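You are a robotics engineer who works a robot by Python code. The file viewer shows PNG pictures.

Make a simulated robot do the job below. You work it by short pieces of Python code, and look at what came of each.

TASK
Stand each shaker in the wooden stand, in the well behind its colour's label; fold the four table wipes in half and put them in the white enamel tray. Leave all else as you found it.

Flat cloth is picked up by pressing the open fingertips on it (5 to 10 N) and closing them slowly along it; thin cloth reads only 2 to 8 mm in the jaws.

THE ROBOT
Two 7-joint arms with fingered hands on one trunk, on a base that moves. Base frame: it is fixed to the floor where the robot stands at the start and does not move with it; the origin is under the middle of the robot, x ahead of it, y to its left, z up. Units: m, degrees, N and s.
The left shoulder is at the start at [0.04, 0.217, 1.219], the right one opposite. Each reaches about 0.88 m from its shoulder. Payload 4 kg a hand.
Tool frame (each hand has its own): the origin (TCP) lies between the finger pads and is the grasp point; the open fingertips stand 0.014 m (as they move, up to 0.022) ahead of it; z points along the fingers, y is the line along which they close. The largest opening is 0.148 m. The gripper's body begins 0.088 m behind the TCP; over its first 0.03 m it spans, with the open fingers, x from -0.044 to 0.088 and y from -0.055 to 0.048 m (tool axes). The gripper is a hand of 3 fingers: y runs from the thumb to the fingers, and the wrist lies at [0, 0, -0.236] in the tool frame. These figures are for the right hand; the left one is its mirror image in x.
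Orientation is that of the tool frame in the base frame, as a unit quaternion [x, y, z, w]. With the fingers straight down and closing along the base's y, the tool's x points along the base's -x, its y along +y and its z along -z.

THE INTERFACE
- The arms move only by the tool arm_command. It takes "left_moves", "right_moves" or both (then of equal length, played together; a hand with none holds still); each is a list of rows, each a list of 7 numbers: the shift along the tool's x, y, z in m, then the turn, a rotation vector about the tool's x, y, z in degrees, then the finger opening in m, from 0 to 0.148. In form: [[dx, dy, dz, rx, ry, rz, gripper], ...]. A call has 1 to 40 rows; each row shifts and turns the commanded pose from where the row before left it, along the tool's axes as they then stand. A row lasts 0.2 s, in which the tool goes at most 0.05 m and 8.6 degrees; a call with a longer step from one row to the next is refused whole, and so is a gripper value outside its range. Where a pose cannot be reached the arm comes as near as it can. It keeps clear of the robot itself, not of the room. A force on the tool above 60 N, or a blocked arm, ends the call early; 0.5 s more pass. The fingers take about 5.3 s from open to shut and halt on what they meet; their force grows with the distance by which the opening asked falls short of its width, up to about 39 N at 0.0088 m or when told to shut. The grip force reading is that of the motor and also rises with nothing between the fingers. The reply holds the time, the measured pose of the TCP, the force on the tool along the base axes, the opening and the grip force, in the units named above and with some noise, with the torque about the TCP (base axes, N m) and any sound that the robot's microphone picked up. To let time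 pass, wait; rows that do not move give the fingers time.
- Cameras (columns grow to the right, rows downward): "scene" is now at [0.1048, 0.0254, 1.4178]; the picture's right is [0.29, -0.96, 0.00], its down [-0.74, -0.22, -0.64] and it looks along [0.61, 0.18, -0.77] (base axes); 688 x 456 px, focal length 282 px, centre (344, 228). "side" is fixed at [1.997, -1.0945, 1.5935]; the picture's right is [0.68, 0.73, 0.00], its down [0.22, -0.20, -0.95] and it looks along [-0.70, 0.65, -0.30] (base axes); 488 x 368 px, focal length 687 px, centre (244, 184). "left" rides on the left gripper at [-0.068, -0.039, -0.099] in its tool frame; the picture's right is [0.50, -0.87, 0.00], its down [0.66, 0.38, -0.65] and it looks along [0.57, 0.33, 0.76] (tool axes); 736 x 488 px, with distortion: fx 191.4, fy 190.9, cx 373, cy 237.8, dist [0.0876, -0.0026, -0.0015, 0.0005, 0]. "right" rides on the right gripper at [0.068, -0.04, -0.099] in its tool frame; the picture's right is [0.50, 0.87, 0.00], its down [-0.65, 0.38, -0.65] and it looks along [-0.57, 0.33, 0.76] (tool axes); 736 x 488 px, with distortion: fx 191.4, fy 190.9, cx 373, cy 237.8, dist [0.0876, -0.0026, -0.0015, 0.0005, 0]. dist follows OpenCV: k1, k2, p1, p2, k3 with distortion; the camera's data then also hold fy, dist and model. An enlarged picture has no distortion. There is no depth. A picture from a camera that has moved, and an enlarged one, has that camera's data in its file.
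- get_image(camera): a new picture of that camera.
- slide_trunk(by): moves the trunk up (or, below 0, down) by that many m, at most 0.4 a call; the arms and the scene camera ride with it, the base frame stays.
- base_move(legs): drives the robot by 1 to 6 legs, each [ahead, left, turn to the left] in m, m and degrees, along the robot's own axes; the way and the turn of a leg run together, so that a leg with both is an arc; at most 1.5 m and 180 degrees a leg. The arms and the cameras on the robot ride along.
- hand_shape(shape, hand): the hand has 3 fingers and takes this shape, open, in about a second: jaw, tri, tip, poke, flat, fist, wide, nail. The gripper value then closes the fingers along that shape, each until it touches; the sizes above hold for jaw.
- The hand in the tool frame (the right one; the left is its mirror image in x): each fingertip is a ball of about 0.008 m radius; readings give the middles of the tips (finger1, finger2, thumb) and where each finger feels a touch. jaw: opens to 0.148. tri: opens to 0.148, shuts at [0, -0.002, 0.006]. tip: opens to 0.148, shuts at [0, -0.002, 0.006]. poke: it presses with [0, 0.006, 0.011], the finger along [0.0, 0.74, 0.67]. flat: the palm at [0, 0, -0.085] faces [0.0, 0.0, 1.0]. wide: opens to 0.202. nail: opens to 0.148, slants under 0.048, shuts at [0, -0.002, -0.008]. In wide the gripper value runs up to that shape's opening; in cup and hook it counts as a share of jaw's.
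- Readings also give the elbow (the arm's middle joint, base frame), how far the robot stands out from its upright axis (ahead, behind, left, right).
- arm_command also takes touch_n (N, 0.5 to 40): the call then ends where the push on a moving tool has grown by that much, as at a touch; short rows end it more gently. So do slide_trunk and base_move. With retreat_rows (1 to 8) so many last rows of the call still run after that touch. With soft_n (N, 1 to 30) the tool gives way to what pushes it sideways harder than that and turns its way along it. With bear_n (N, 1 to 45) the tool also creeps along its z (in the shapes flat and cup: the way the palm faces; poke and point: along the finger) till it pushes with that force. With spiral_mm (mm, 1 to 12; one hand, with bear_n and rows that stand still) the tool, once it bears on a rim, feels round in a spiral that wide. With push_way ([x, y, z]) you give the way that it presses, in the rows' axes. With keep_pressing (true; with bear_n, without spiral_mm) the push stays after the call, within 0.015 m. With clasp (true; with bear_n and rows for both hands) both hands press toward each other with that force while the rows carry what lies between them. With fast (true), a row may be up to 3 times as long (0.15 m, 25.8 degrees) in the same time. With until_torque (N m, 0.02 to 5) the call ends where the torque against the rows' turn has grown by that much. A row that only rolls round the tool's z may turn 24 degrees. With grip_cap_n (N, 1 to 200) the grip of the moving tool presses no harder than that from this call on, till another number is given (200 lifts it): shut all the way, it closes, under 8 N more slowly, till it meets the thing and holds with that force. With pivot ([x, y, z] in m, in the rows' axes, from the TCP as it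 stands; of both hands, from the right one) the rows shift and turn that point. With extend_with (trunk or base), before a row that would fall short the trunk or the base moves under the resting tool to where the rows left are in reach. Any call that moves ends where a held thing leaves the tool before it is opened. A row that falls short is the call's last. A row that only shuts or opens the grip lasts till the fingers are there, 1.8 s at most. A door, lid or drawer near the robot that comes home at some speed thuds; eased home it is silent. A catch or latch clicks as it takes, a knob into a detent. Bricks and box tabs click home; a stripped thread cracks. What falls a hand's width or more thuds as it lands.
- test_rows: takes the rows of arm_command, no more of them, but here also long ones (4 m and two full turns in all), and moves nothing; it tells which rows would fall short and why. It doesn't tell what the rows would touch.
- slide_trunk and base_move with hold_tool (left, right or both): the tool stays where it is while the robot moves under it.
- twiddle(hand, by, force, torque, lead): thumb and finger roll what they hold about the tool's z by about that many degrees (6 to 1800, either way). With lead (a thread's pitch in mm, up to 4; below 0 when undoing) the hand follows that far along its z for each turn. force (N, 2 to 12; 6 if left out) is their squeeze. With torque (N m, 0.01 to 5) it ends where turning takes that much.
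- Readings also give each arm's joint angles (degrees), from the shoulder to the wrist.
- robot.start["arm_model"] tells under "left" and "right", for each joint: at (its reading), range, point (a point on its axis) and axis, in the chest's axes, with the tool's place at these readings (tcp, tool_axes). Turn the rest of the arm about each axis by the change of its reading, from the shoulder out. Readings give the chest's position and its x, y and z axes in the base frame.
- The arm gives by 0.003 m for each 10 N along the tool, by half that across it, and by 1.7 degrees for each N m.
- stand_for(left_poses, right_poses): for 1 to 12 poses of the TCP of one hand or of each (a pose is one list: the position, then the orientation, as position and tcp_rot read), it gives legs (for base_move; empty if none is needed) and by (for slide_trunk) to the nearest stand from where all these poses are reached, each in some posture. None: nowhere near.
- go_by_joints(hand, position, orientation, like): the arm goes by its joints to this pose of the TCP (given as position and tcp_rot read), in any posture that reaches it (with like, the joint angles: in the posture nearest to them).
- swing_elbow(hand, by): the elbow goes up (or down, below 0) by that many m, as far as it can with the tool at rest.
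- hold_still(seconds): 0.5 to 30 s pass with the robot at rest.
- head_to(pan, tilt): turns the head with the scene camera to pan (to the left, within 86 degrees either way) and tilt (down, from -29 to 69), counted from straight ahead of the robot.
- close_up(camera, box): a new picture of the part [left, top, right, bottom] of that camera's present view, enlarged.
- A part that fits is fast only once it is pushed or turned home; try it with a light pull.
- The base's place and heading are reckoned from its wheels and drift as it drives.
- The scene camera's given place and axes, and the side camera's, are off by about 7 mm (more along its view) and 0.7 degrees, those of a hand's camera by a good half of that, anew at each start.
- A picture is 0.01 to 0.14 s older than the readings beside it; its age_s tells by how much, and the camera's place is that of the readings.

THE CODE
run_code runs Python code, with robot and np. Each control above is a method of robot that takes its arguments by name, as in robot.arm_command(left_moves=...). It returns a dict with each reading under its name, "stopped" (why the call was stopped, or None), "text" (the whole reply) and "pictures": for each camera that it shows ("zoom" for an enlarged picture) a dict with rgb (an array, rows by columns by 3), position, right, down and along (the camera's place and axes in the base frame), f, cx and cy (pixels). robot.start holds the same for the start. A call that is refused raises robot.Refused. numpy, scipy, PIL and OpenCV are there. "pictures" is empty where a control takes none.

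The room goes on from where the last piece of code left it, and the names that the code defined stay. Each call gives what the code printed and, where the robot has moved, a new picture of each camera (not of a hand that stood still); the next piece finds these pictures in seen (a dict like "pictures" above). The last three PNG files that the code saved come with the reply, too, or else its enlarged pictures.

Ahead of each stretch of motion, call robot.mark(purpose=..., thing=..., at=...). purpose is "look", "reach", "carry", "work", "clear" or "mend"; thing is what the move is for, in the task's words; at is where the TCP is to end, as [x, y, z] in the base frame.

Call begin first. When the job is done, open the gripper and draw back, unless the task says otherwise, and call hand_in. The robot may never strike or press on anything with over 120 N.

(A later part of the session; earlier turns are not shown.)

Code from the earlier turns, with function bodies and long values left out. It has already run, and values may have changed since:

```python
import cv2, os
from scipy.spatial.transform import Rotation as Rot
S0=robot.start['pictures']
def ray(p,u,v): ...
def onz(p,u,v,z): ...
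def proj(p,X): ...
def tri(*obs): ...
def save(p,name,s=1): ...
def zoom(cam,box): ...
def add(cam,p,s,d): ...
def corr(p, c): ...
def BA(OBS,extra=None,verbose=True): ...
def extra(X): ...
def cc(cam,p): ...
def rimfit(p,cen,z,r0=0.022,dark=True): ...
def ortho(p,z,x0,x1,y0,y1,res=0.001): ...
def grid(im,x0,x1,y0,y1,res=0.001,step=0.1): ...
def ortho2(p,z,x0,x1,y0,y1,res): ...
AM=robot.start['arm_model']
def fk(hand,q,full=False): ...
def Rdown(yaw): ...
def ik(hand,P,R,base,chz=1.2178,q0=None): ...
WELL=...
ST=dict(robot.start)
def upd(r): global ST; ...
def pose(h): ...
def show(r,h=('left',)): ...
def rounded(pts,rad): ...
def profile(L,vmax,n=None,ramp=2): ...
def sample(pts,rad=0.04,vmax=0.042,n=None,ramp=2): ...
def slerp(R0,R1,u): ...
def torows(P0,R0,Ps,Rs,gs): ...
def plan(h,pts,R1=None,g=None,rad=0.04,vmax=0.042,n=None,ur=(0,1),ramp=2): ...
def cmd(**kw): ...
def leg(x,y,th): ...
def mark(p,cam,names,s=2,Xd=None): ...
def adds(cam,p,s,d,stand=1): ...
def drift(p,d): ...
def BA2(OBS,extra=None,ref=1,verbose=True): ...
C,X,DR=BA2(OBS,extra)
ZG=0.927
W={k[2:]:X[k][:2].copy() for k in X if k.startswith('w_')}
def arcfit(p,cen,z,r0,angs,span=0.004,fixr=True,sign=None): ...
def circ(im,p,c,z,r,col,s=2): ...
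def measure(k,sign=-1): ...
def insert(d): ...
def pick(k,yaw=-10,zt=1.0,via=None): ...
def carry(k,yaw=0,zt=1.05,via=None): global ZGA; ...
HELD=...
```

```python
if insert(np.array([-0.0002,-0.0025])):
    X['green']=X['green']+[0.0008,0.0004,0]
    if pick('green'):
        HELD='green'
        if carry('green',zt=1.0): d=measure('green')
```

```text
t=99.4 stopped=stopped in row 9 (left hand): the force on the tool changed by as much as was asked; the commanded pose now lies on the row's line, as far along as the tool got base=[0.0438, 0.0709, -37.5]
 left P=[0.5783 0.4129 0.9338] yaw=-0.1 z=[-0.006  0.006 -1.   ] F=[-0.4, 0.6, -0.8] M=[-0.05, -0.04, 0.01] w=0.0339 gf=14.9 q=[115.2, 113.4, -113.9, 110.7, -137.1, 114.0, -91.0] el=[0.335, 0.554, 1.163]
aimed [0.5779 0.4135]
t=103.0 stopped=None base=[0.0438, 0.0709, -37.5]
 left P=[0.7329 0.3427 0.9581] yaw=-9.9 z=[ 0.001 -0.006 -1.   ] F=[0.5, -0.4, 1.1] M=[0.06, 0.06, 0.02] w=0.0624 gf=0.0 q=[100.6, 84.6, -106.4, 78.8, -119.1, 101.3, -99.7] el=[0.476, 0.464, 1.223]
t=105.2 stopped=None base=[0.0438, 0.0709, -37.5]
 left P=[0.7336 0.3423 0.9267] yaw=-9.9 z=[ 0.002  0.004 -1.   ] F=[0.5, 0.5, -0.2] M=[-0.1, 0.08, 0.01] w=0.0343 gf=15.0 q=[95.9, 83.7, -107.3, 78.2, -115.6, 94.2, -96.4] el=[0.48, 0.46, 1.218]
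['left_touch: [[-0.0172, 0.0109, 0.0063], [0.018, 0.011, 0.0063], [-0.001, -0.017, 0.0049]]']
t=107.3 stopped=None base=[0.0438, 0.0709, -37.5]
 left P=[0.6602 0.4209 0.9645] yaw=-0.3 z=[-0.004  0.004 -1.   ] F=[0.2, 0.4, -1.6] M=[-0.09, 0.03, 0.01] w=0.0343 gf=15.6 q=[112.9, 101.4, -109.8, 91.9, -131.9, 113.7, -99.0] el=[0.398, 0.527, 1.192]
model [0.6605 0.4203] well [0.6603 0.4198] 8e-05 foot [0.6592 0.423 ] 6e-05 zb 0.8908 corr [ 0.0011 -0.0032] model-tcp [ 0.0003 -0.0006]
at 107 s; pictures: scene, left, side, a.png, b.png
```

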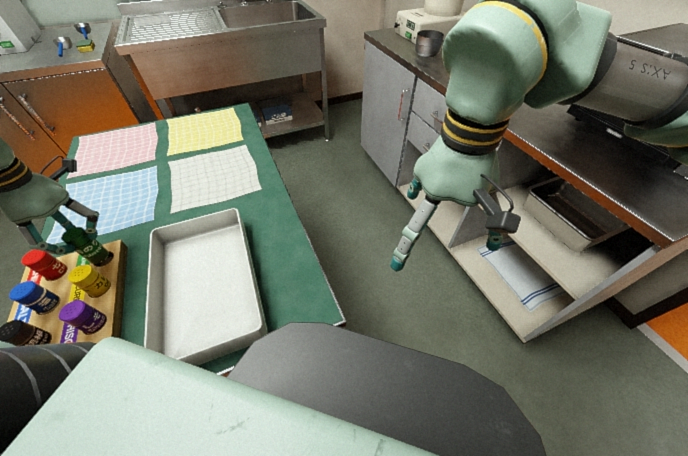

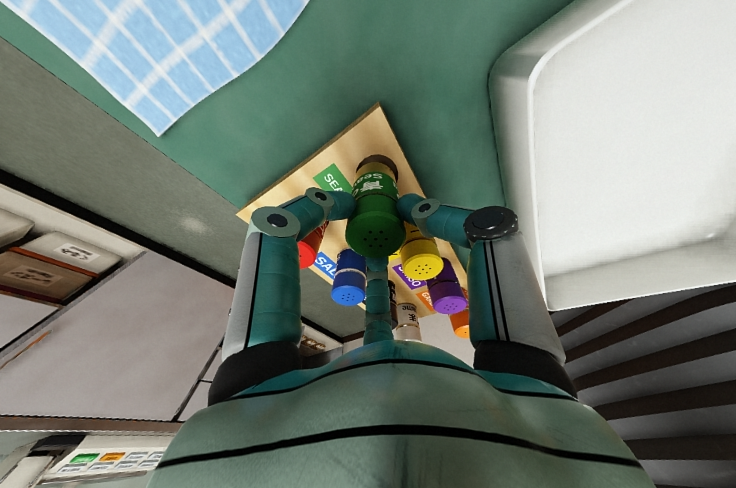

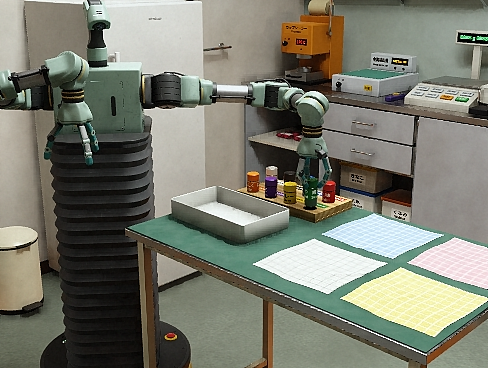

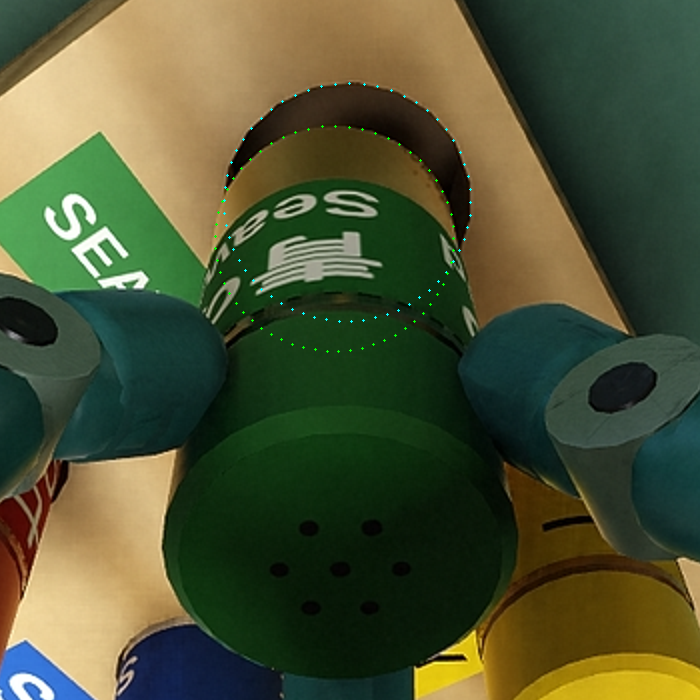

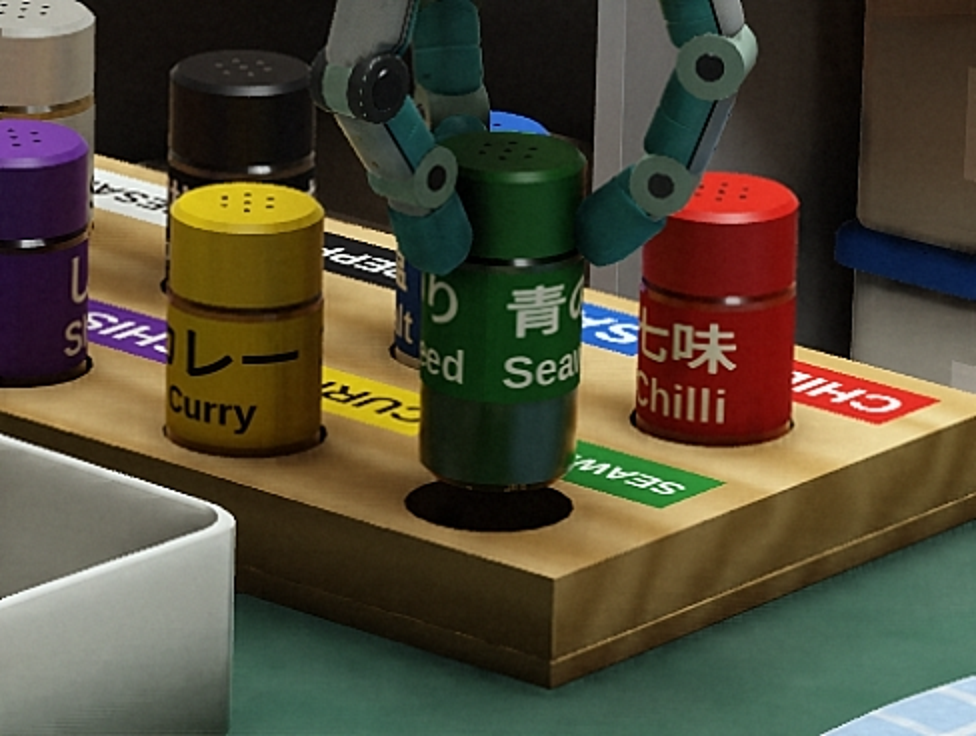

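```python
print(insert(np.array([0.0004,-0.003])))
A=zoom('scene',[40,90,290,250]); B=(0.7,1.45,-0.1,0.7)
save(grid(ortho(cc('scene',A),0.854,*B),*B),'o2.png')
A2=zoom('left',[0,0,360,200]); save(A2,'a.png',2)
```

```text
t=109.7 stopped=stopped in row 9 (left hand): the force on the tool changed by as much as was asked; the commanded pose now lies on the row's line, as far along as the tool got base=[0.0438, 0.0709, -37.5]
 left P=[0.661  0.4172 0.9343] yaw=-0.2 z=[ 0.004 -0.    -1.   ] F=[0.4, -0.5, 0.7] M=[0.06, 0.01, 0.0] w=0.0343 gf=15.3 q=[112.3, 101.2, -115.0, 91.8, -127.5, 104.8, -94.0] el=[0.399, 0.527, 1.19]
aimed [0.6606 0.4179]
True
at 110 s; pictures: scene, left, side, o2.png, a.png
```

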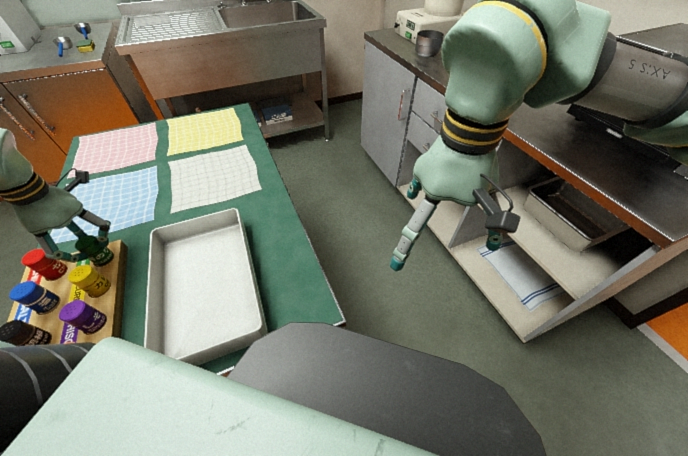

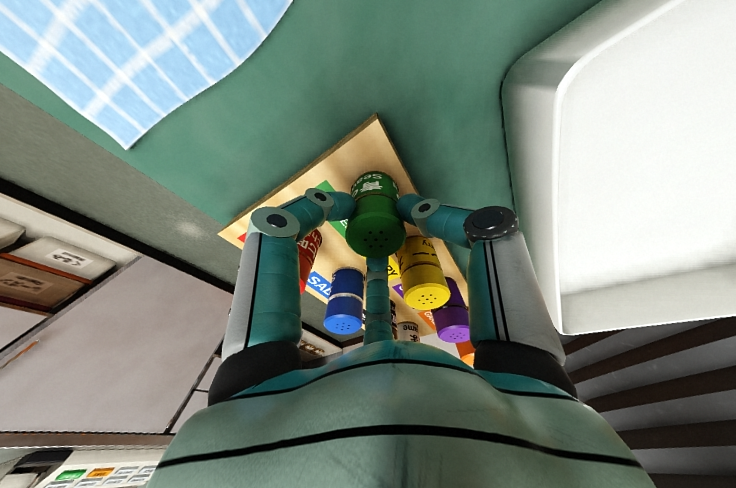

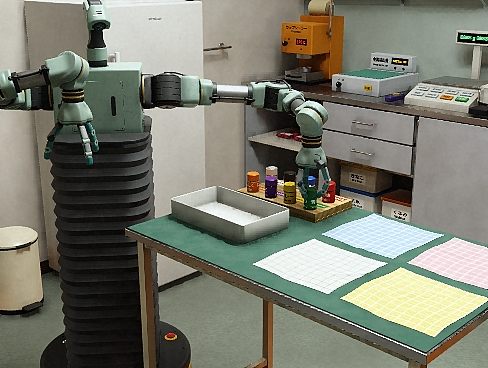

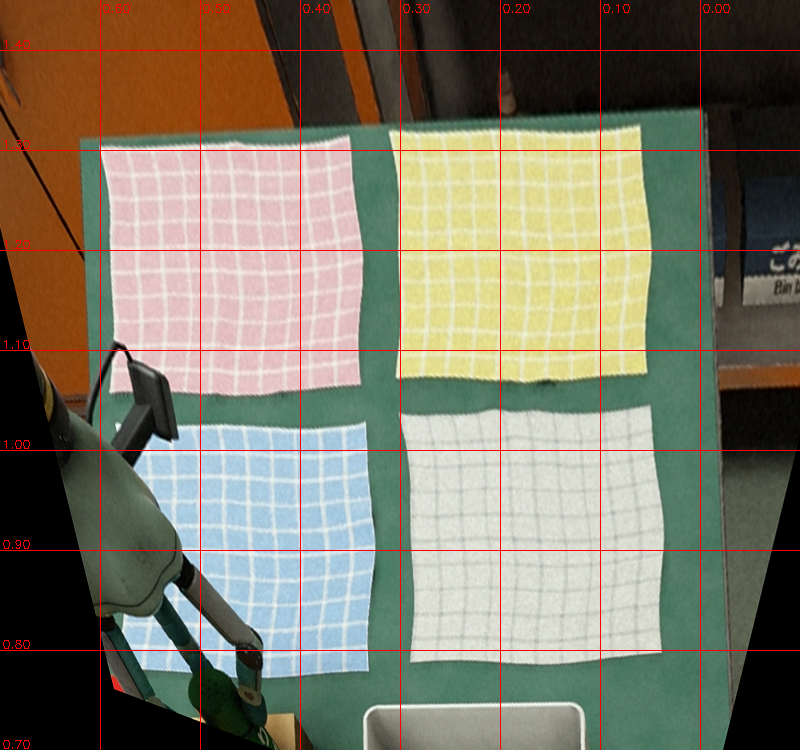

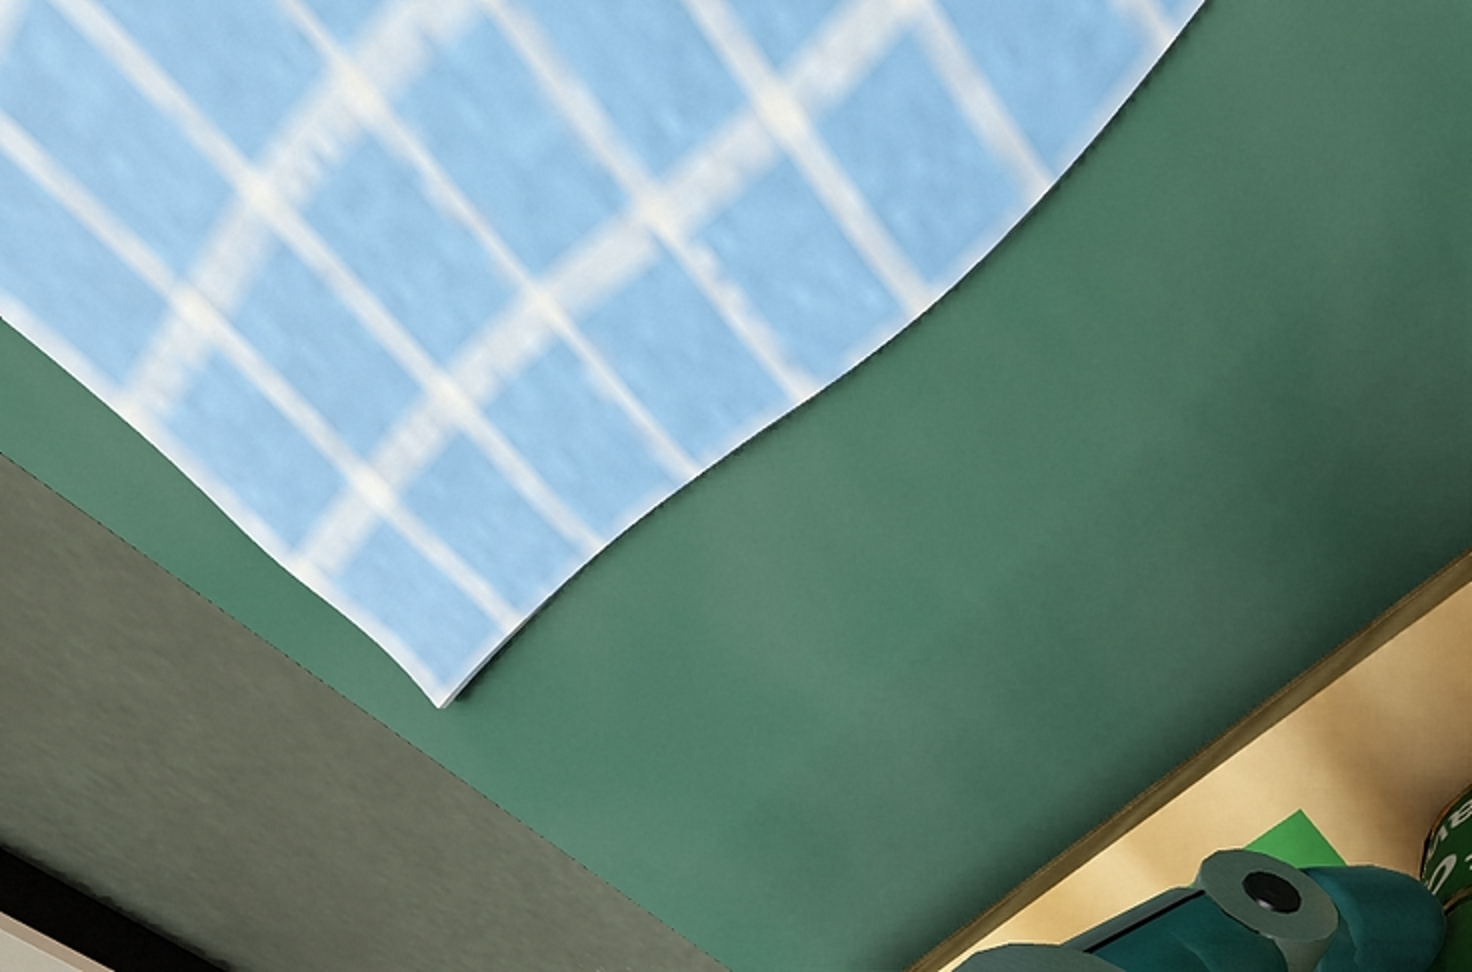

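```python
print('bin',onz(cc('side',S0['side']),20,312,0))
for h,sg,yaws in (('left',1,(60,)),('right',-1,(0,120))):
    for yaw in yaws:
        for ah,z in ((0.46,0.867),(0.64,0.867),(0.36,1.03),(0.55,0.9)):
            q,e=ik(h,[ah,sg*0.11,z],Rdown(yaw),(0,0,0),q0=np.r_[AM[h]['at'][:6],AM[h]['at'][6]-(yaw if h=='right' else -yaw)])
            print(h,yaw,ah,z,np.round(q),round(e,1),np.round(fk(h,q,True)[2][3],2))
print(ST['chest position'],ST['head pan, tilt'],ST['trunk travel left (down, up)'])
```

```text
bin [-0.9487  0.1426  0.    ]
left 60 0.46 0.867 [  68.   29.  -80.  104. -146.  114.    5.] 0.0 [ 0.35  0.37 -0.12]
left 60 0.64 0.867 [  76.    8.  -81.   42. -136.  102.  -28.] 0.0 [ 0.39  0.24 -0.08]
left 60 0.36 1.03 [  83.   31.  -71.  129. -135.  134.   18.] 0.0 [ 0.36  0.38 -0.03]
left 60 0.55 0.9 [  75.   23.  -81.   81. -140.  112.   -9.] 0.0 [ 0.37  0.33 -0.08]
right 0 0.46 0.867 [  74.   29.  -89.  103. -138.  104.  132.] 0.0 [ 0.36 -0.37 -0.09]
right 0 0.64 0.867 [  78.    8.  -88.   42. -129.   98.   94.] 0.0 [ 0.39 -0.24 -0.07]
right 0 0.36 1.03 [  89.   32.  -78.  128. -127.  123.  144.] 0.0 [ 0.36 -0.39 -0.  ]
right 0 0.55 0.9 [  80.   23.  -89.   81. -132.  104.  116.] 0.0 [ 0.38 -0.33 -0.06]
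right 120 0.46 0.867 [  74.   29.  -89.  103. -138.  104.   12.] 0.0 [ 0.36 -0.37 -0.09]
right 120 0.64 0.867 [  78.    8.  -88.   42. -129.   98.  -26.] 0.0 [ 0.39 -0.24 -0.07]
right 120 0.36 1.03 [  89.   32.  -78.  128. -127.  123.   24.] 0.0 [ 0.36 -0.39 -0.  ]
right 120 0.55 0.9 [  80.   23.  -89.   81. -132.  104.   -4.] 0.0 [ 0.38 -0.33 -0.06]
[0.0468, 0.0693, 1.2177] [16.6, 50.0] [-0.389, 0.117]
at 110 s; pictures: none, as the robot has not moved
```

```python
def rb(ah,lf,z):
    bx,by,bh=ST['robot x, y, heading']; a=np.radians(bh)
    return np.array([bx+ah*np.cos(a)-lf*np.sin(a),by+ah*np.sin(a)+lf*np.cos(a),z])
def legs(wps):
    cur=list(ST['robot x, y, heading']); out=[]; path=[]
    for x,y,th in wps:
        d=Rot.from_euler('z',-cur[2],degrees=True).apply([x-cur[0],y-cur[1],0]); t=th-cur[2]; a=np.radians(t)
        v=Rot.from_euler('z',-a/2).apply(d)/np.sinc(a/2/np.pi); out.append([float(v[0]),float(v[1]),float(t)])
        for s in np.linspace(0,1,11):
            e=Rot.from_euler('z',np.radians(cur[2])+a*s/2).apply(v)*s*np.sinc(a*s/2/np.pi); path.append([cur[0]+e[0],cur[1]+e[1],cur[2]+t*s])
        cur=[x,y,th]
    return out,np.array(path)
from matplotlib.path import Path as MP
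```

```text
Traceback (most recent call last):
  File "code26", line 14, in <module>
    from matplotlib.path import Path as MP
ModuleNotFoundError: No module named 'matplotlib'
at 110 s; pictures: none, as the robot has not moved
```

```python
TB=np.array([[0.337,-0.0525],[1.34,-0.006],[1.313,0.62],[0.305,0.577]])
def dtab(p):
    ds=[]
    for a,b in zip(TB,np.roll(TB,-1,0)):
        t=np.clip((p-a)@(b-a)/((b-a)@(b-a)),0,1); ds.append(np.linalg.norm(p-a-t*(b-a)))
    return min(ds)
LG,path=legs([(0.04,-0.28,15),(0.45,-0.40,80),(0.93,-0.31,92.3)])
print(LG)
for p in path[::2]: print(np.round(p,3),round(dtab(p[:2]),3))
```

```text
[[0.06705140101119253, -0.35726679012792467, 52.5], [0.19902088433824017, -0.4047108126126772, 65.0], [0.1222609451206635, -0.47378299511735295, 12.299999999999997]]
[  0.044   0.071 -37.5  ] 0.287
[  0.017   0.003 -27.   ] 0.317
[  0.003  -0.068 -16.5  ] 0.334
[ 0.002 -0.14  -6.   ] 0.346
[ 0.015 -0.212  4.5  ] 0.36
[ 0.04 -0.28 15.  ] 0.374
[ 0.072 -0.312 21.5  ] 0.371
[ 0.145 -0.365 34.5  ] 0.367
[ 0.228 -0.4   47.5  ] 0.364
[ 0.316 -0.415 60.5  ] 0.363
[ 0.406 -0.41  73.5  ] 0.36
[ 0.45 -0.4  80.  ] 0.352
[ 0.547 -0.39  82.46 ] 0.347
[ 0.644 -0.376 84.92 ] 0.338
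[ 0.74  -0.358 87.38 ] 0.324
[ 0.836 -0.336 89.84 ] 0.307
[ 0.93 -0.31 92.3 ] 0.285
at 110 s; pictures: none, as the robot has not moved
```

```python
def plan2(lp,rp,RL=None,RR=None,g=None,rad=0.04,vmax=0.042,n=None,ur=(0,1),ramp=2):
    a=plan('left',lp,RL,g,rad,vmax,n,ur,ramp); b=plan('right',rp,RR,g,rad,vmax,n,ur,ramp); m=max(len(a),len(b))
    return plan('left',lp,RL,g,rad,vmax,m,ur,ramp),plan('right',rp,RR,g,rad,vmax,m,ur,ramp)
Pc,Rc=pose('left'); hd=ST['robot x, y, heading'][2]
robot.mark(purpose='clear',thing='green shaker',at=[Pc[0],Pc[1],1.0])
r=cmd(left_moves=[[0,0,0,0,0,0,0.056]])
PL=rb(0.46,0.11,1.0); PR=rb(0.46,-0.11,1.0)
robot.mark(purpose='reach',thing='white wipe',at=[0.80,0.165,1.0])
a=plan('left',[[Pc[0],Pc[1],1.0],PL],Rdown(hd+60),g=lambda t:0.056 if t<0.25 else 0.046,rad=0.03,ur=(0.15,1),n=19)
b=plan('right',[PR],Rdown(hd),g=0.046,n=len(a))
print(robot.test_rows(left_moves=a,right_moves=b)['text'])
r=cmd(left_moves=a,right_moves=b); show(r,('left','right'))
if not r['stopped']:
    A=zoom('side',[230,150,380,260]); save(A,'a.png',2)
    r=upd(robot.base_move(legs=LG)); show(r,('left','right'))
    r=upd(robot.head_to(pan=0,tilt=52))
```

```text
every row is in reach
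left fingertips at the last pose, as now bent (base frame): [[0.498, -0.093, 0.995], [0.441, -0.117, 0.995], [0.49, -0.154, 0.995]]
right fingertips at the last pose, as now bent (base frame): [[0.309, -0.221, 0.995], [0.422, -0.308, 0.995], [0.29, -0.362, 0.995]]
t=115.9 stopped=None base=[0.0438, 0.0709, -37.5]
 left P=[ 0.4763 -0.1213  1.001 ] yaw=22.3 z=[-0.005 -0.005 -1.   ] F=[-0.1, 0.1, -0.1] M=[-0.03, -0.02, 0.0] w=0.0456 gf=0.1 q=[98.1, 31.1, -97.0, 109.2, -116.1, 101.9, 15.7] el=[0.563, 0.147, 1.261]
 right P=[ 0.3408 -0.2963  1.0006] yaw=-37.6 z=[-0.004  0.001 -1.   ] F=[-0.2, -1.0, 0.2] M=[0.15, -0.02, 0.0] w=0.0464 gf=0.1 q=[88.8, 29.9, -84.3, 108.7, -128.7, 117.1, 129.5] el=[0.109, -0.453, 1.214]
t=124.2 stopped=None base=[0.9263, -0.3114, 92.4]
 left P=[0.7936 0.141  1.0015] yaw=152.3 z=[ 0.011  0.001 -1.   ] F=[-0.5, 0.0, -0.8] M=[0.02, -0.08, 0.01] w=0.0456 gf=0.1 q=[98.2, 31.2, -97.0, 109.2, -116.1, 102.0, 15.6] el=[0.534, 0.035, 1.261]
 right P=[1.0158 0.1491 1.0015] yaw=92.3 z=[ 0.003 -0.003 -1.   ] F=[0.9, 0.7, 0.3] M=[-0.1, 0.15, -0.01] w=0.0464 gf=0.2 q=[88.8, 30.0, -84.3, 108.8, -128.7, 117.1, 129.5] el=[1.286, 0.072, 1.214]
at 125 s; pictures: scene, right, left, side, a.png
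```

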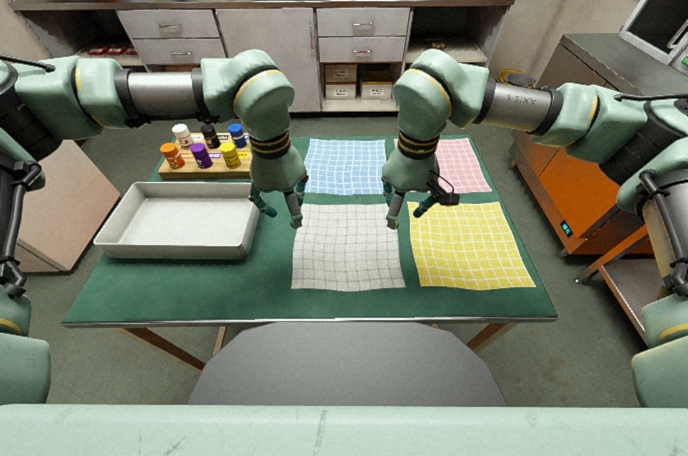

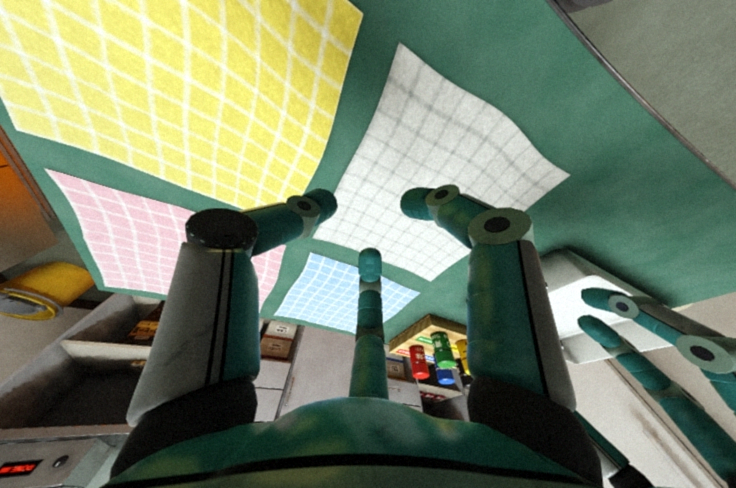

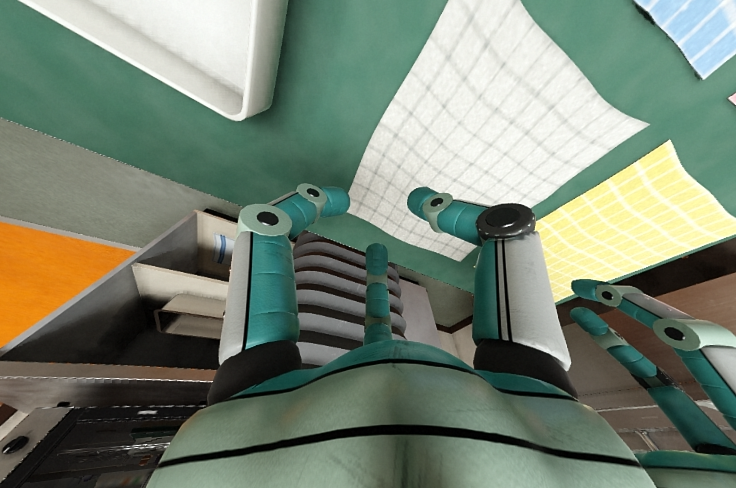

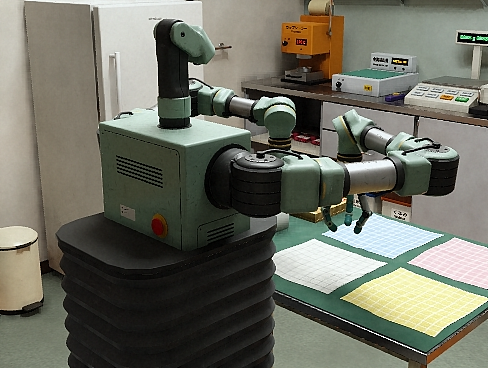

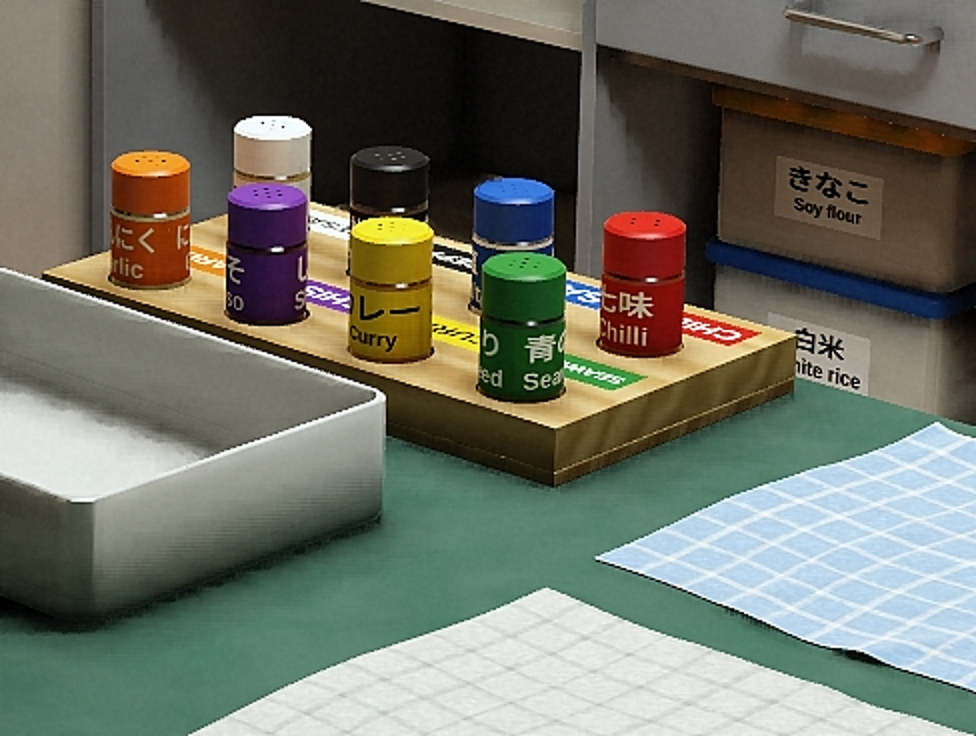

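```python
def topview(B,z=0.854,cams=('scene','left','right'),res=0.001,step=0.05,boxes=None):
    ims=[]
    for c in cams:
        p=robot.get_image(camera=c)['pictures'][c]
        if c in('scene','side'):
            uv=proj(cc(c,p),[[x,y,z] for x in B[:2] for y in B[2:]]); H,Wd=p['rgb'].shape[:2]
            p=zoom(c,[int(max(0,uv[:,0].min())),int(max(0,uv[:,1].min())),int(min(Wd,uv[:,0].max())),int(min(H,uv[:,1].max()))])
        q=cc(c,p); xs=np.arange(B[0],B[1],res); ys=np.arange(B[3],B[2],-res); Xg,Yg=np.meshgrid(xs,ys)
        Pp=np.stack([Xg.ravel(),Yg.ravel(),np.full(Xg.size,z)],1); uv=proj(q,Pp)-0.5
        d=Pp-q['position']; d/=np.linalg.norm(d,axis=1)[:,None]; uv[(d@q['along'])<0.35]=-100
        im=cv2.remap(p['rgb'],uv[:,0].reshape(Xg.shape).astype('f'),uv[:,1].reshape(Xg.shape).astype('f'),cv2.INTER_CUBIC)
        for x in np.arange(np.ceil(B[0]/step-1e-6)*step,B[1],step):
            for y in np.arange(np.ceil(B[2]/step-1e-6)*step,B[3],step):
                cv2.drawMarker(im,(int(round((x-B[0])/res)),int(round((B[3]-y)/res))),(255,0,0),cv2.MARKER_CROSS,7,1)
            cv2.putText(im,'%.2f'%x,(int((x-B[0])/res)-14,12),0,0.38,(255,0,0))
        for y in np.arange(np.ceil(B[2]/step-1e-6)*step,B[3],step): cv2.putText(im,'%.2f'%y,(0,int((B[3]-y)/res)+4),0,0.38,(255,0,0))
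        ims.append(im)
    return np.hstack(ims)
save(topview((0.72,1.12,-0.05,0.35),res=0.0008),'a.png')
```

```text
at 125 s; pictures: a.png
```

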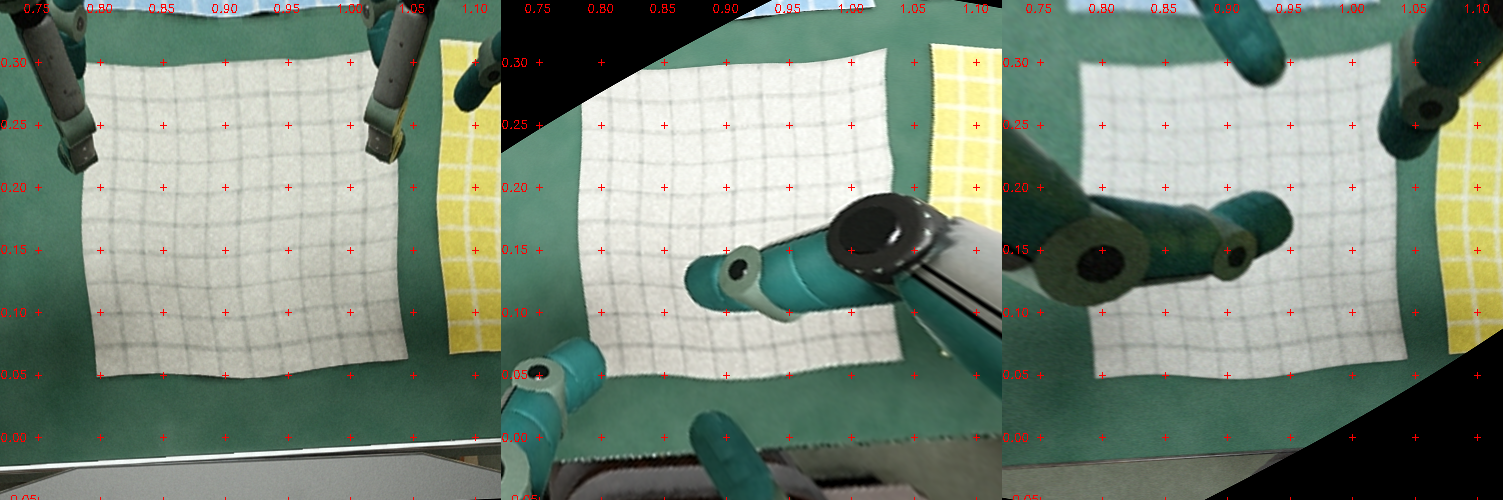

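```python
HH=('left','right')
def touch(r): print([l for l in r['text'].split('\n') if ('touch' in l or 'sound' in l or 'fingertips' in l or 'bear' in l)])
def down_to(EL,ER,mL=0.025,mR=0.027,r0=0.031,z=0.873,g=0.046,via=None):
    EL=np.array(EL);ER=np.array(ER); u=(ER-EL)/np.linalg.norm(ER-EL); ang=np.degrees(np.arctan2(u[1],u[0]))
    PL=EL+u*(mL-r0/2); PR=ER-u*(mR-r0/2)
    a,b=plan2([[*PL,z+0.035],[*PL,z]],[[*PR,z+0.035],[*PR,z]],Rdown(ang+150),Rdown(ang+90),g=g,rad=0.03,vmax=0.035,ur=(0,0.7))
    return a,b,PL,PR,u
a,b,PL,PR,U=down_to((0.786,0.174),(1.037,0.186))
robot.mark(purpose='reach',thing='white wipe',at=[PL[0],PL[1],0.867])
r=cmd(left_moves=a,right_moves=b); show(r,HH)
st=lambda g,n:[[0,0,0,0,0,0,g]]*n
r=cmd(left_moves=st(0.046,5),right_moves=st(0.046,5),bear_n=7); show(r,HH); touch(r)
save(np.hstack([zoom('left',[250,100,510,320])['rgb'],zoom('right',[240,100,500,320])['rgb']]),'a.png')
```

```text
t=127.0 stopped=None base=[0.9265, -0.3113, 92.4]
 left P=[0.7954 0.1741 0.873 ] yaw=152.7 z=[ 0. -0. -1.] F=[0.2, -0.7, -0.1] M=[0.12, 0.03, 0.0] w=0.0456 gf=0.0 q=[84.7, 27.6, -102.1, 98.1, -124.1, 91.0, 15.3] el=[0.554, 0.046, 1.181]
 right P=[1.0257 0.1858 0.8727] yaw=92.8 z=[ 0.001  0.004 -1.   ] F=[0.8, 1.0, 0.9] M=[-0.15, 0.13, 0.0] w=0.0464 gf=0.1 q=[75.8, 28.7, -88.7, 97.9, -136.3, 104.2, 126.3] el=[1.279, 0.065, 1.136]
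t=128.6 stopped=None base=[0.9265, -0.3113, 92.4]
 left P=[0.7957 0.1745 0.868 ] yaw=152.8 z=[ 0.004 -0.001 -1.   ] F=[-1.1, -0.4, 8.0] M=[-0.17, -0.09, 0.01] w=0.0464 gf=0.1 q=[84.0, 27.4, -102.0, 97.2, -124.1, 90.3, 15.0] el=[0.555, 0.046, 1.177]
 right P=[1.0251 0.1852 0.8676] yaw=92.8 z=[-0.003  0.003 -1.   ] F=[0.9, 0.5, 7.6] M=[-0.14, 0.2, 0.01] w=0.0472 gf=0.1 q=[75.0, 28.7, -88.5, 97.3, -136.5, 103.4, 126.2] el=[1.279, 0.064, 1.132]
['left_fingertips: [[-0.0269, 0.015, 0.0062], [0.0258, 0.017, 0.0065], [0.0006, -0.0306, 0.0061]]', 'right_fingertips: [[0.0261, 0.0149, 0.0058], [-0.0276, 0.0152, 0.0054], [-0.0004, -0.0308, 0.0057]]']
at 129 s; pictures: scene, right, left, side, a.png
```

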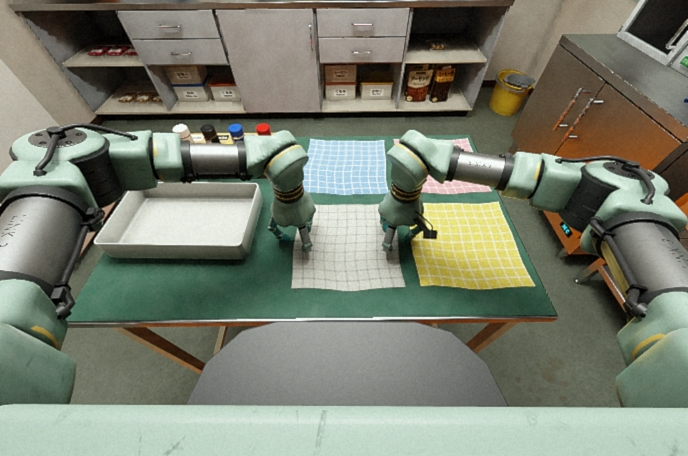

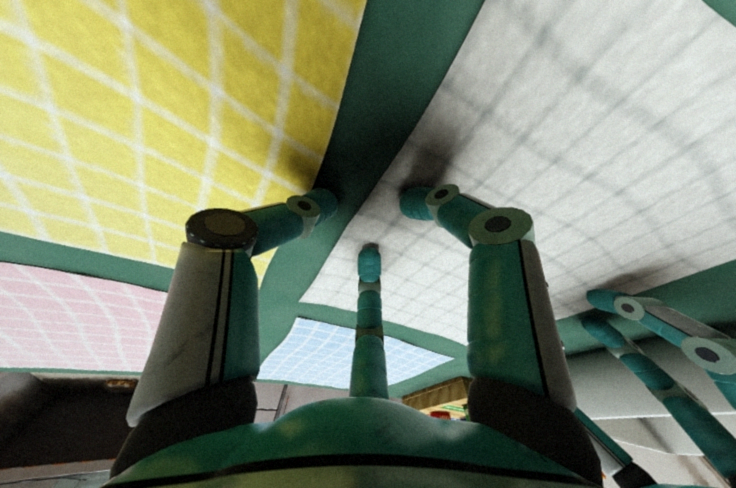

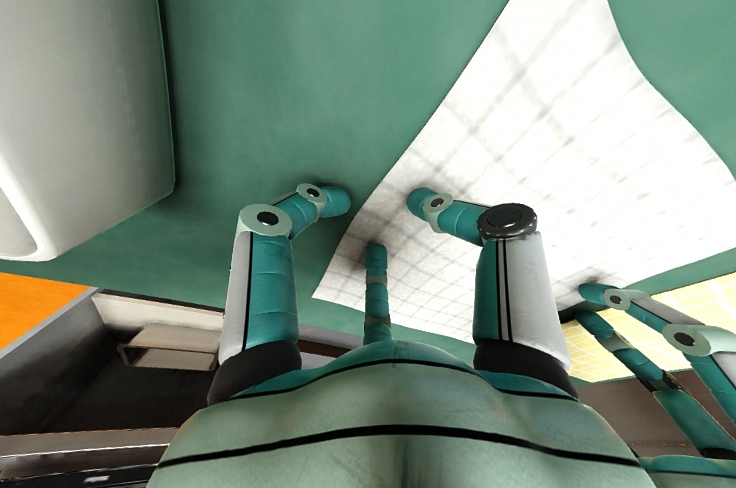

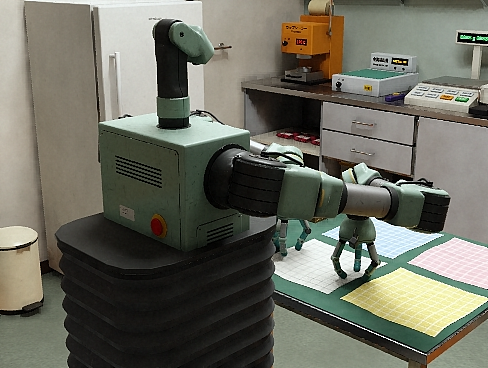

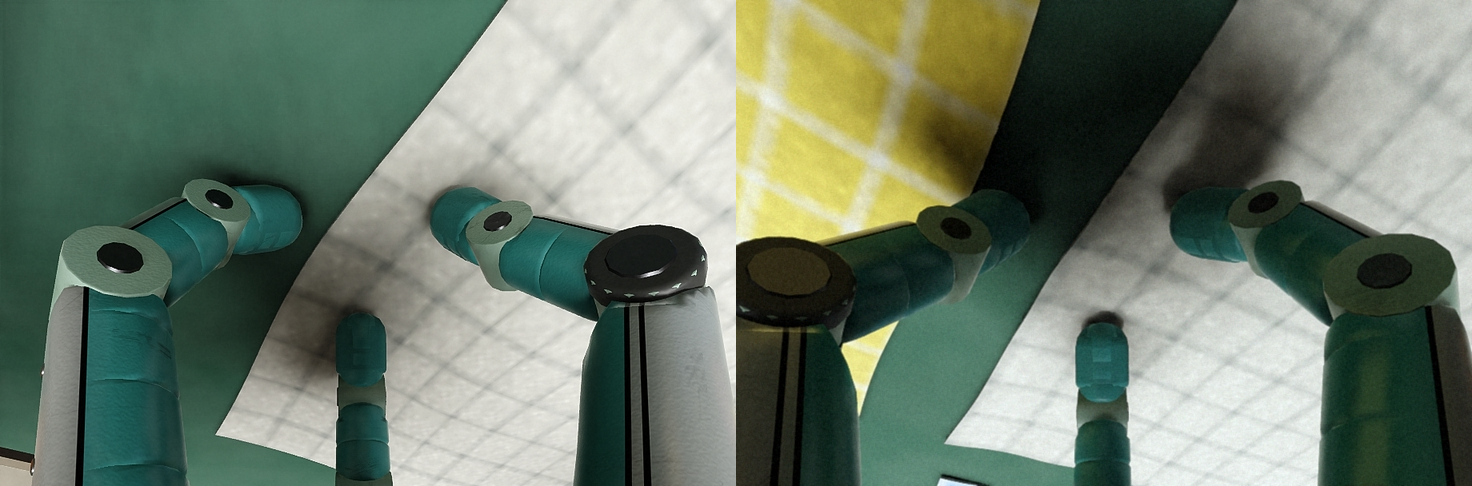

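```python
def pinch(U,g0=0.046,comp=0.0115,bear=7,cap=25):
    gs=list(np.arange(g0-0.005,0.003,-0.005))+[0.0]; n=len(gs); out={}
    for h,s in (('left',1),('right',-1)):
        P0,R0=pose(h); d=R0.T@np.r_[U*s*comp/n,0]
        out[h+'_moves']=[[float(d[0]),float(d[1]),0,0,0,0,float(g)] for g in gs]+st(0.0,2)
    r=cmd(bear_n=bear,grip_cap_n=cap,**out); show(r,HH); touch(r); return r
def handzoom(name='a.png',box=(250,100,510,320)):
    save(np.hstack([zoom('left',list(box))['rgb'],zoom('right',[box[0]-8,box[1],box[2]-8,box[3]])['rgb']]),name)
robot.mark(purpose='work',thing='white wipe',at=[PL[0]+0.0115,PL[1],0.867])
r=pinch(U); handzoom()
save(zoom('side',[265,215,405,320]),'b.png',2)
```

```text
t=131.4 stopped=None base=[0.9266, -0.3113, 92.4]
 left P=[0.8068 0.1743 0.8651] yaw=152.7 z=[ 0.001  0.004 -1.   ] F=[-0.4, 0.3, 0.2] M=[-0.08, -0.09, 0.0] w=0.0215 gf=25.2 q=[83.7, 25.9, -102.1, 96.8, -124.7, 90.4, 16.2] el=[0.564, 0.05, 1.174]
 right P=[1.0139 0.1852 0.8647] yaw=92.8 z=[ 0.001  0.004 -1.   ] F=[1.4, -1.1, 8.1] M=[-0.03, -0.01, -0.03] w=0.0129 gf=24.6 q=[74.9, 26.9, -88.8, 96.5, -137.0, 103.7, 127.1] el=[1.268, 0.068, 1.13]
['left_fingertips: [[-0.0069, 0.0034, 0.0009], [-0.0005, -0.0042, 0.0003], [0.0001, -0.0152, 0.0007]]', 'right_fingertips: [[0.0053, 0.0017, 0.0011], [-0.0054, 0.0016, 0.0013], [-0.0002, -0.0073, 0.0018]]']
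at 133 s; pictures: scene, right, left, side, a.png, b.png
```

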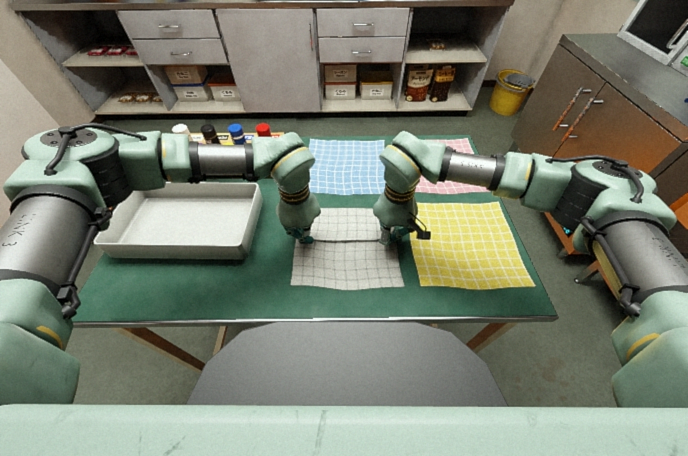

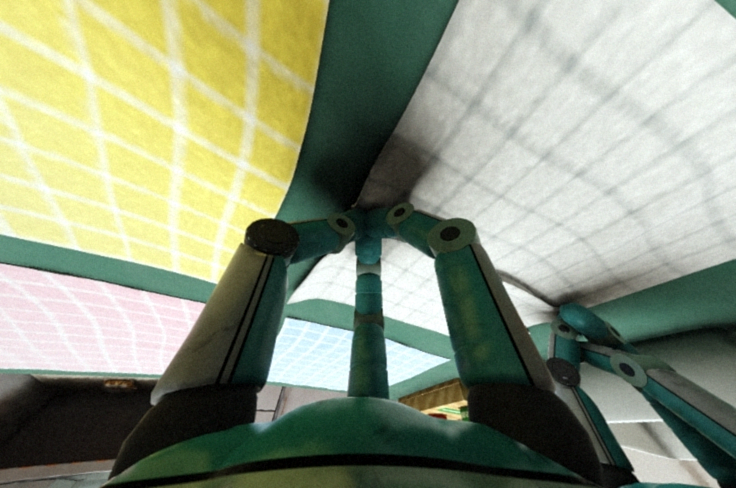

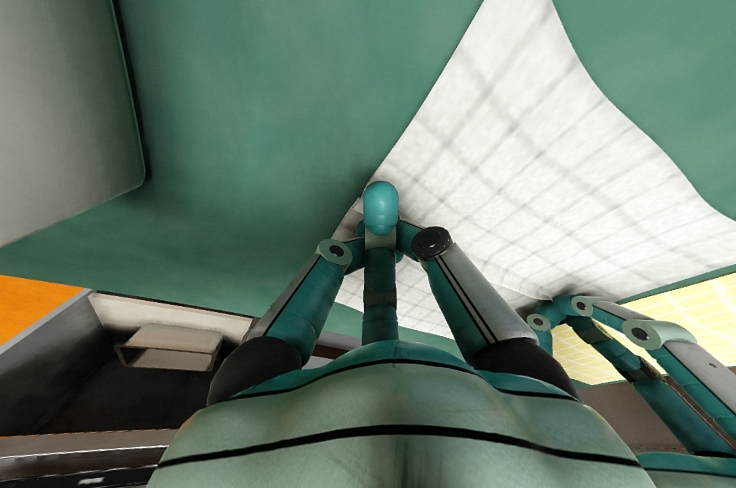

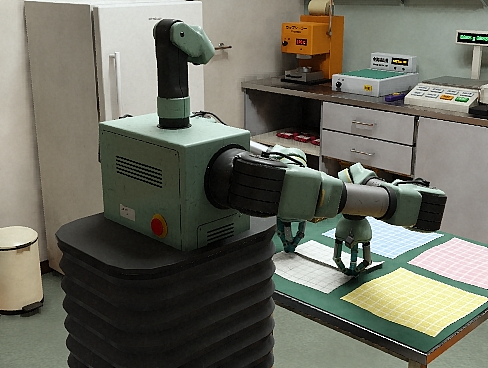

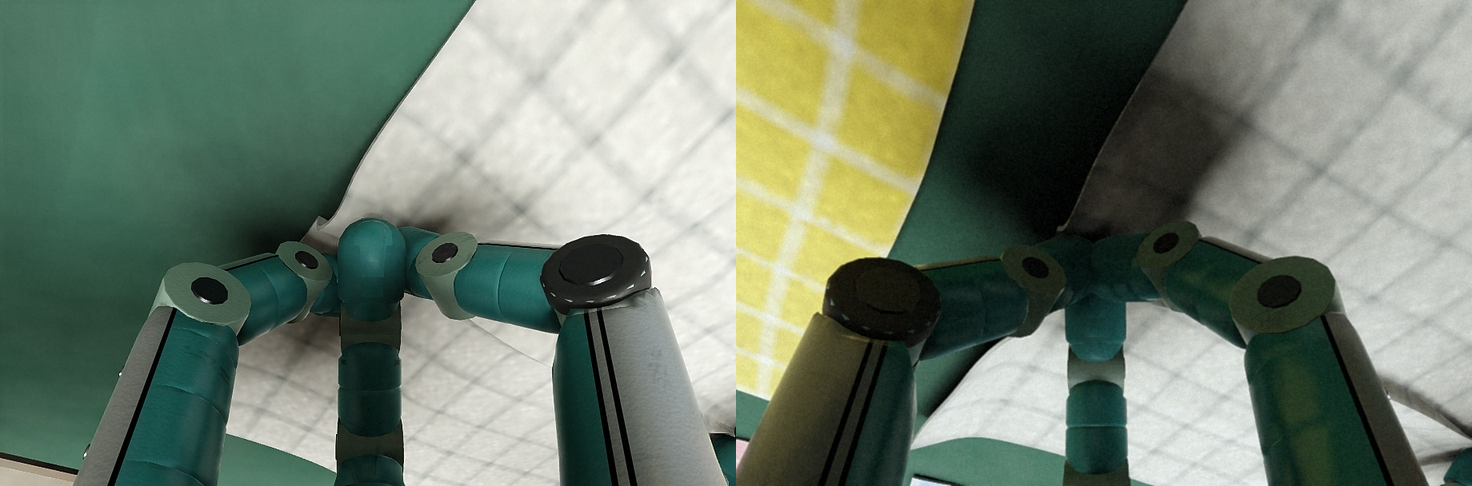

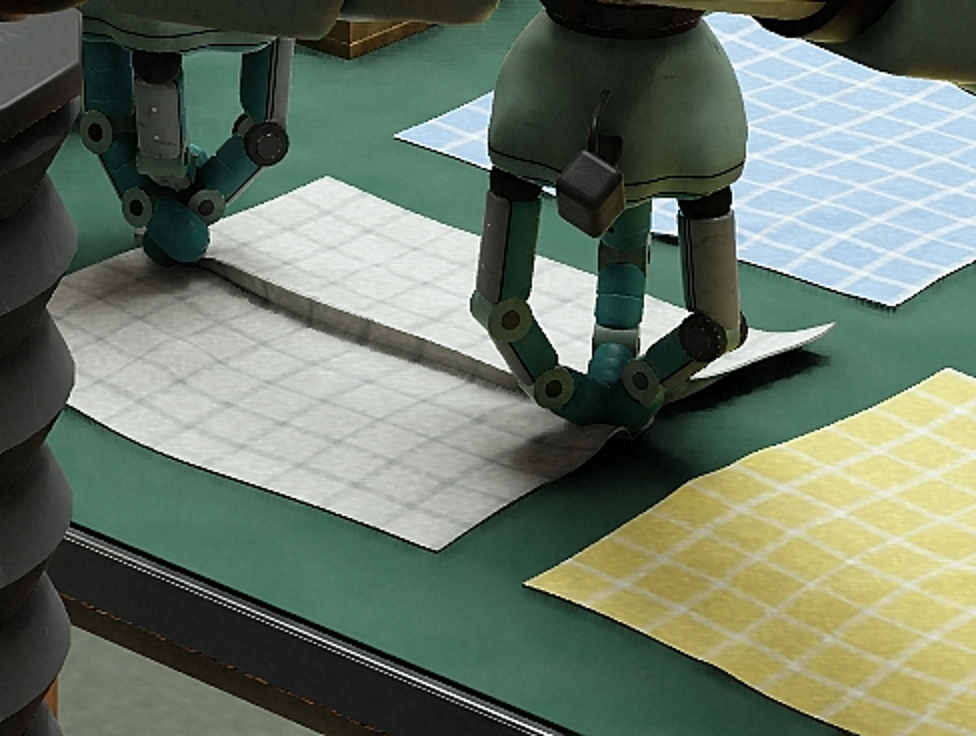

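```python
def move2(offs,g,vmax=0.02,rad=0.02,n=None,ramp=2,**kw):
    PLc,RL=pose('left'); PRc,RR=pose('right')
    a,b=plan2([PLc+np.array(o) for o in offs],[PRc+np.array(o) for o in offs],None,None,g=g,rad=rad,vmax=vmax,n=n,ramp=ramp)
    r=cmd(left_moves=a,right_moves=b,**kw); show(r,HH); touch(r); return r
r=move2([[0,0,0.035]],0.0,vmax=0.01)
handzoom(); save(zoom('side',[265,205,405,310]),'b.png',2); save(zoom('scene',[260,180,440,300]),'c.png',2)
```

```text
t=136.0 stopped=stopped in row 1 (left hand): the held thing left the tool; the commanded pose is now the measured one base=[0.9265, -0.3113, 92.4]
 left P=[0.8064 0.1742 0.8683] yaw=152.7 z=[ 0. -0. -1.] F=[0.5, 0.4, -0.9] M=[-0.05, 0.06, 0.0] w=0.0 gf=25.1 q=[84.1, 25.9, -102.0, 97.1, -124.4, 90.8, 16.1] el=[0.564, 0.05, 1.177]
 right P=[1.0137 0.1847 0.8651] yaw=92.8 z=[ 0.001  0.004 -1.   ] F=[0.3, 1.3, 2.7] M=[-0.03, 0.01, 0.0] w=0.0125 gf=25.6 q=[74.9, 27.0, -88.8, 96.8, -137.1, 103.8, 127.2] el=[1.269, 0.068, 1.13]
['left_fingertips: [[0.0105, 0.0051, -0.0003], [-0.0171, -0.0096, -0.0085], [0.0007, -0.0004, 0.0066]]', 'right_fingertips: [[0.0053, 0.0017, 0.0011], [-0.0054, 0.0016, 0.0013], [-0.0002, -0.0073, 0.0018]]']
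at 139 s; pictures: scene, left, side, a.png, b.png, c.png
```

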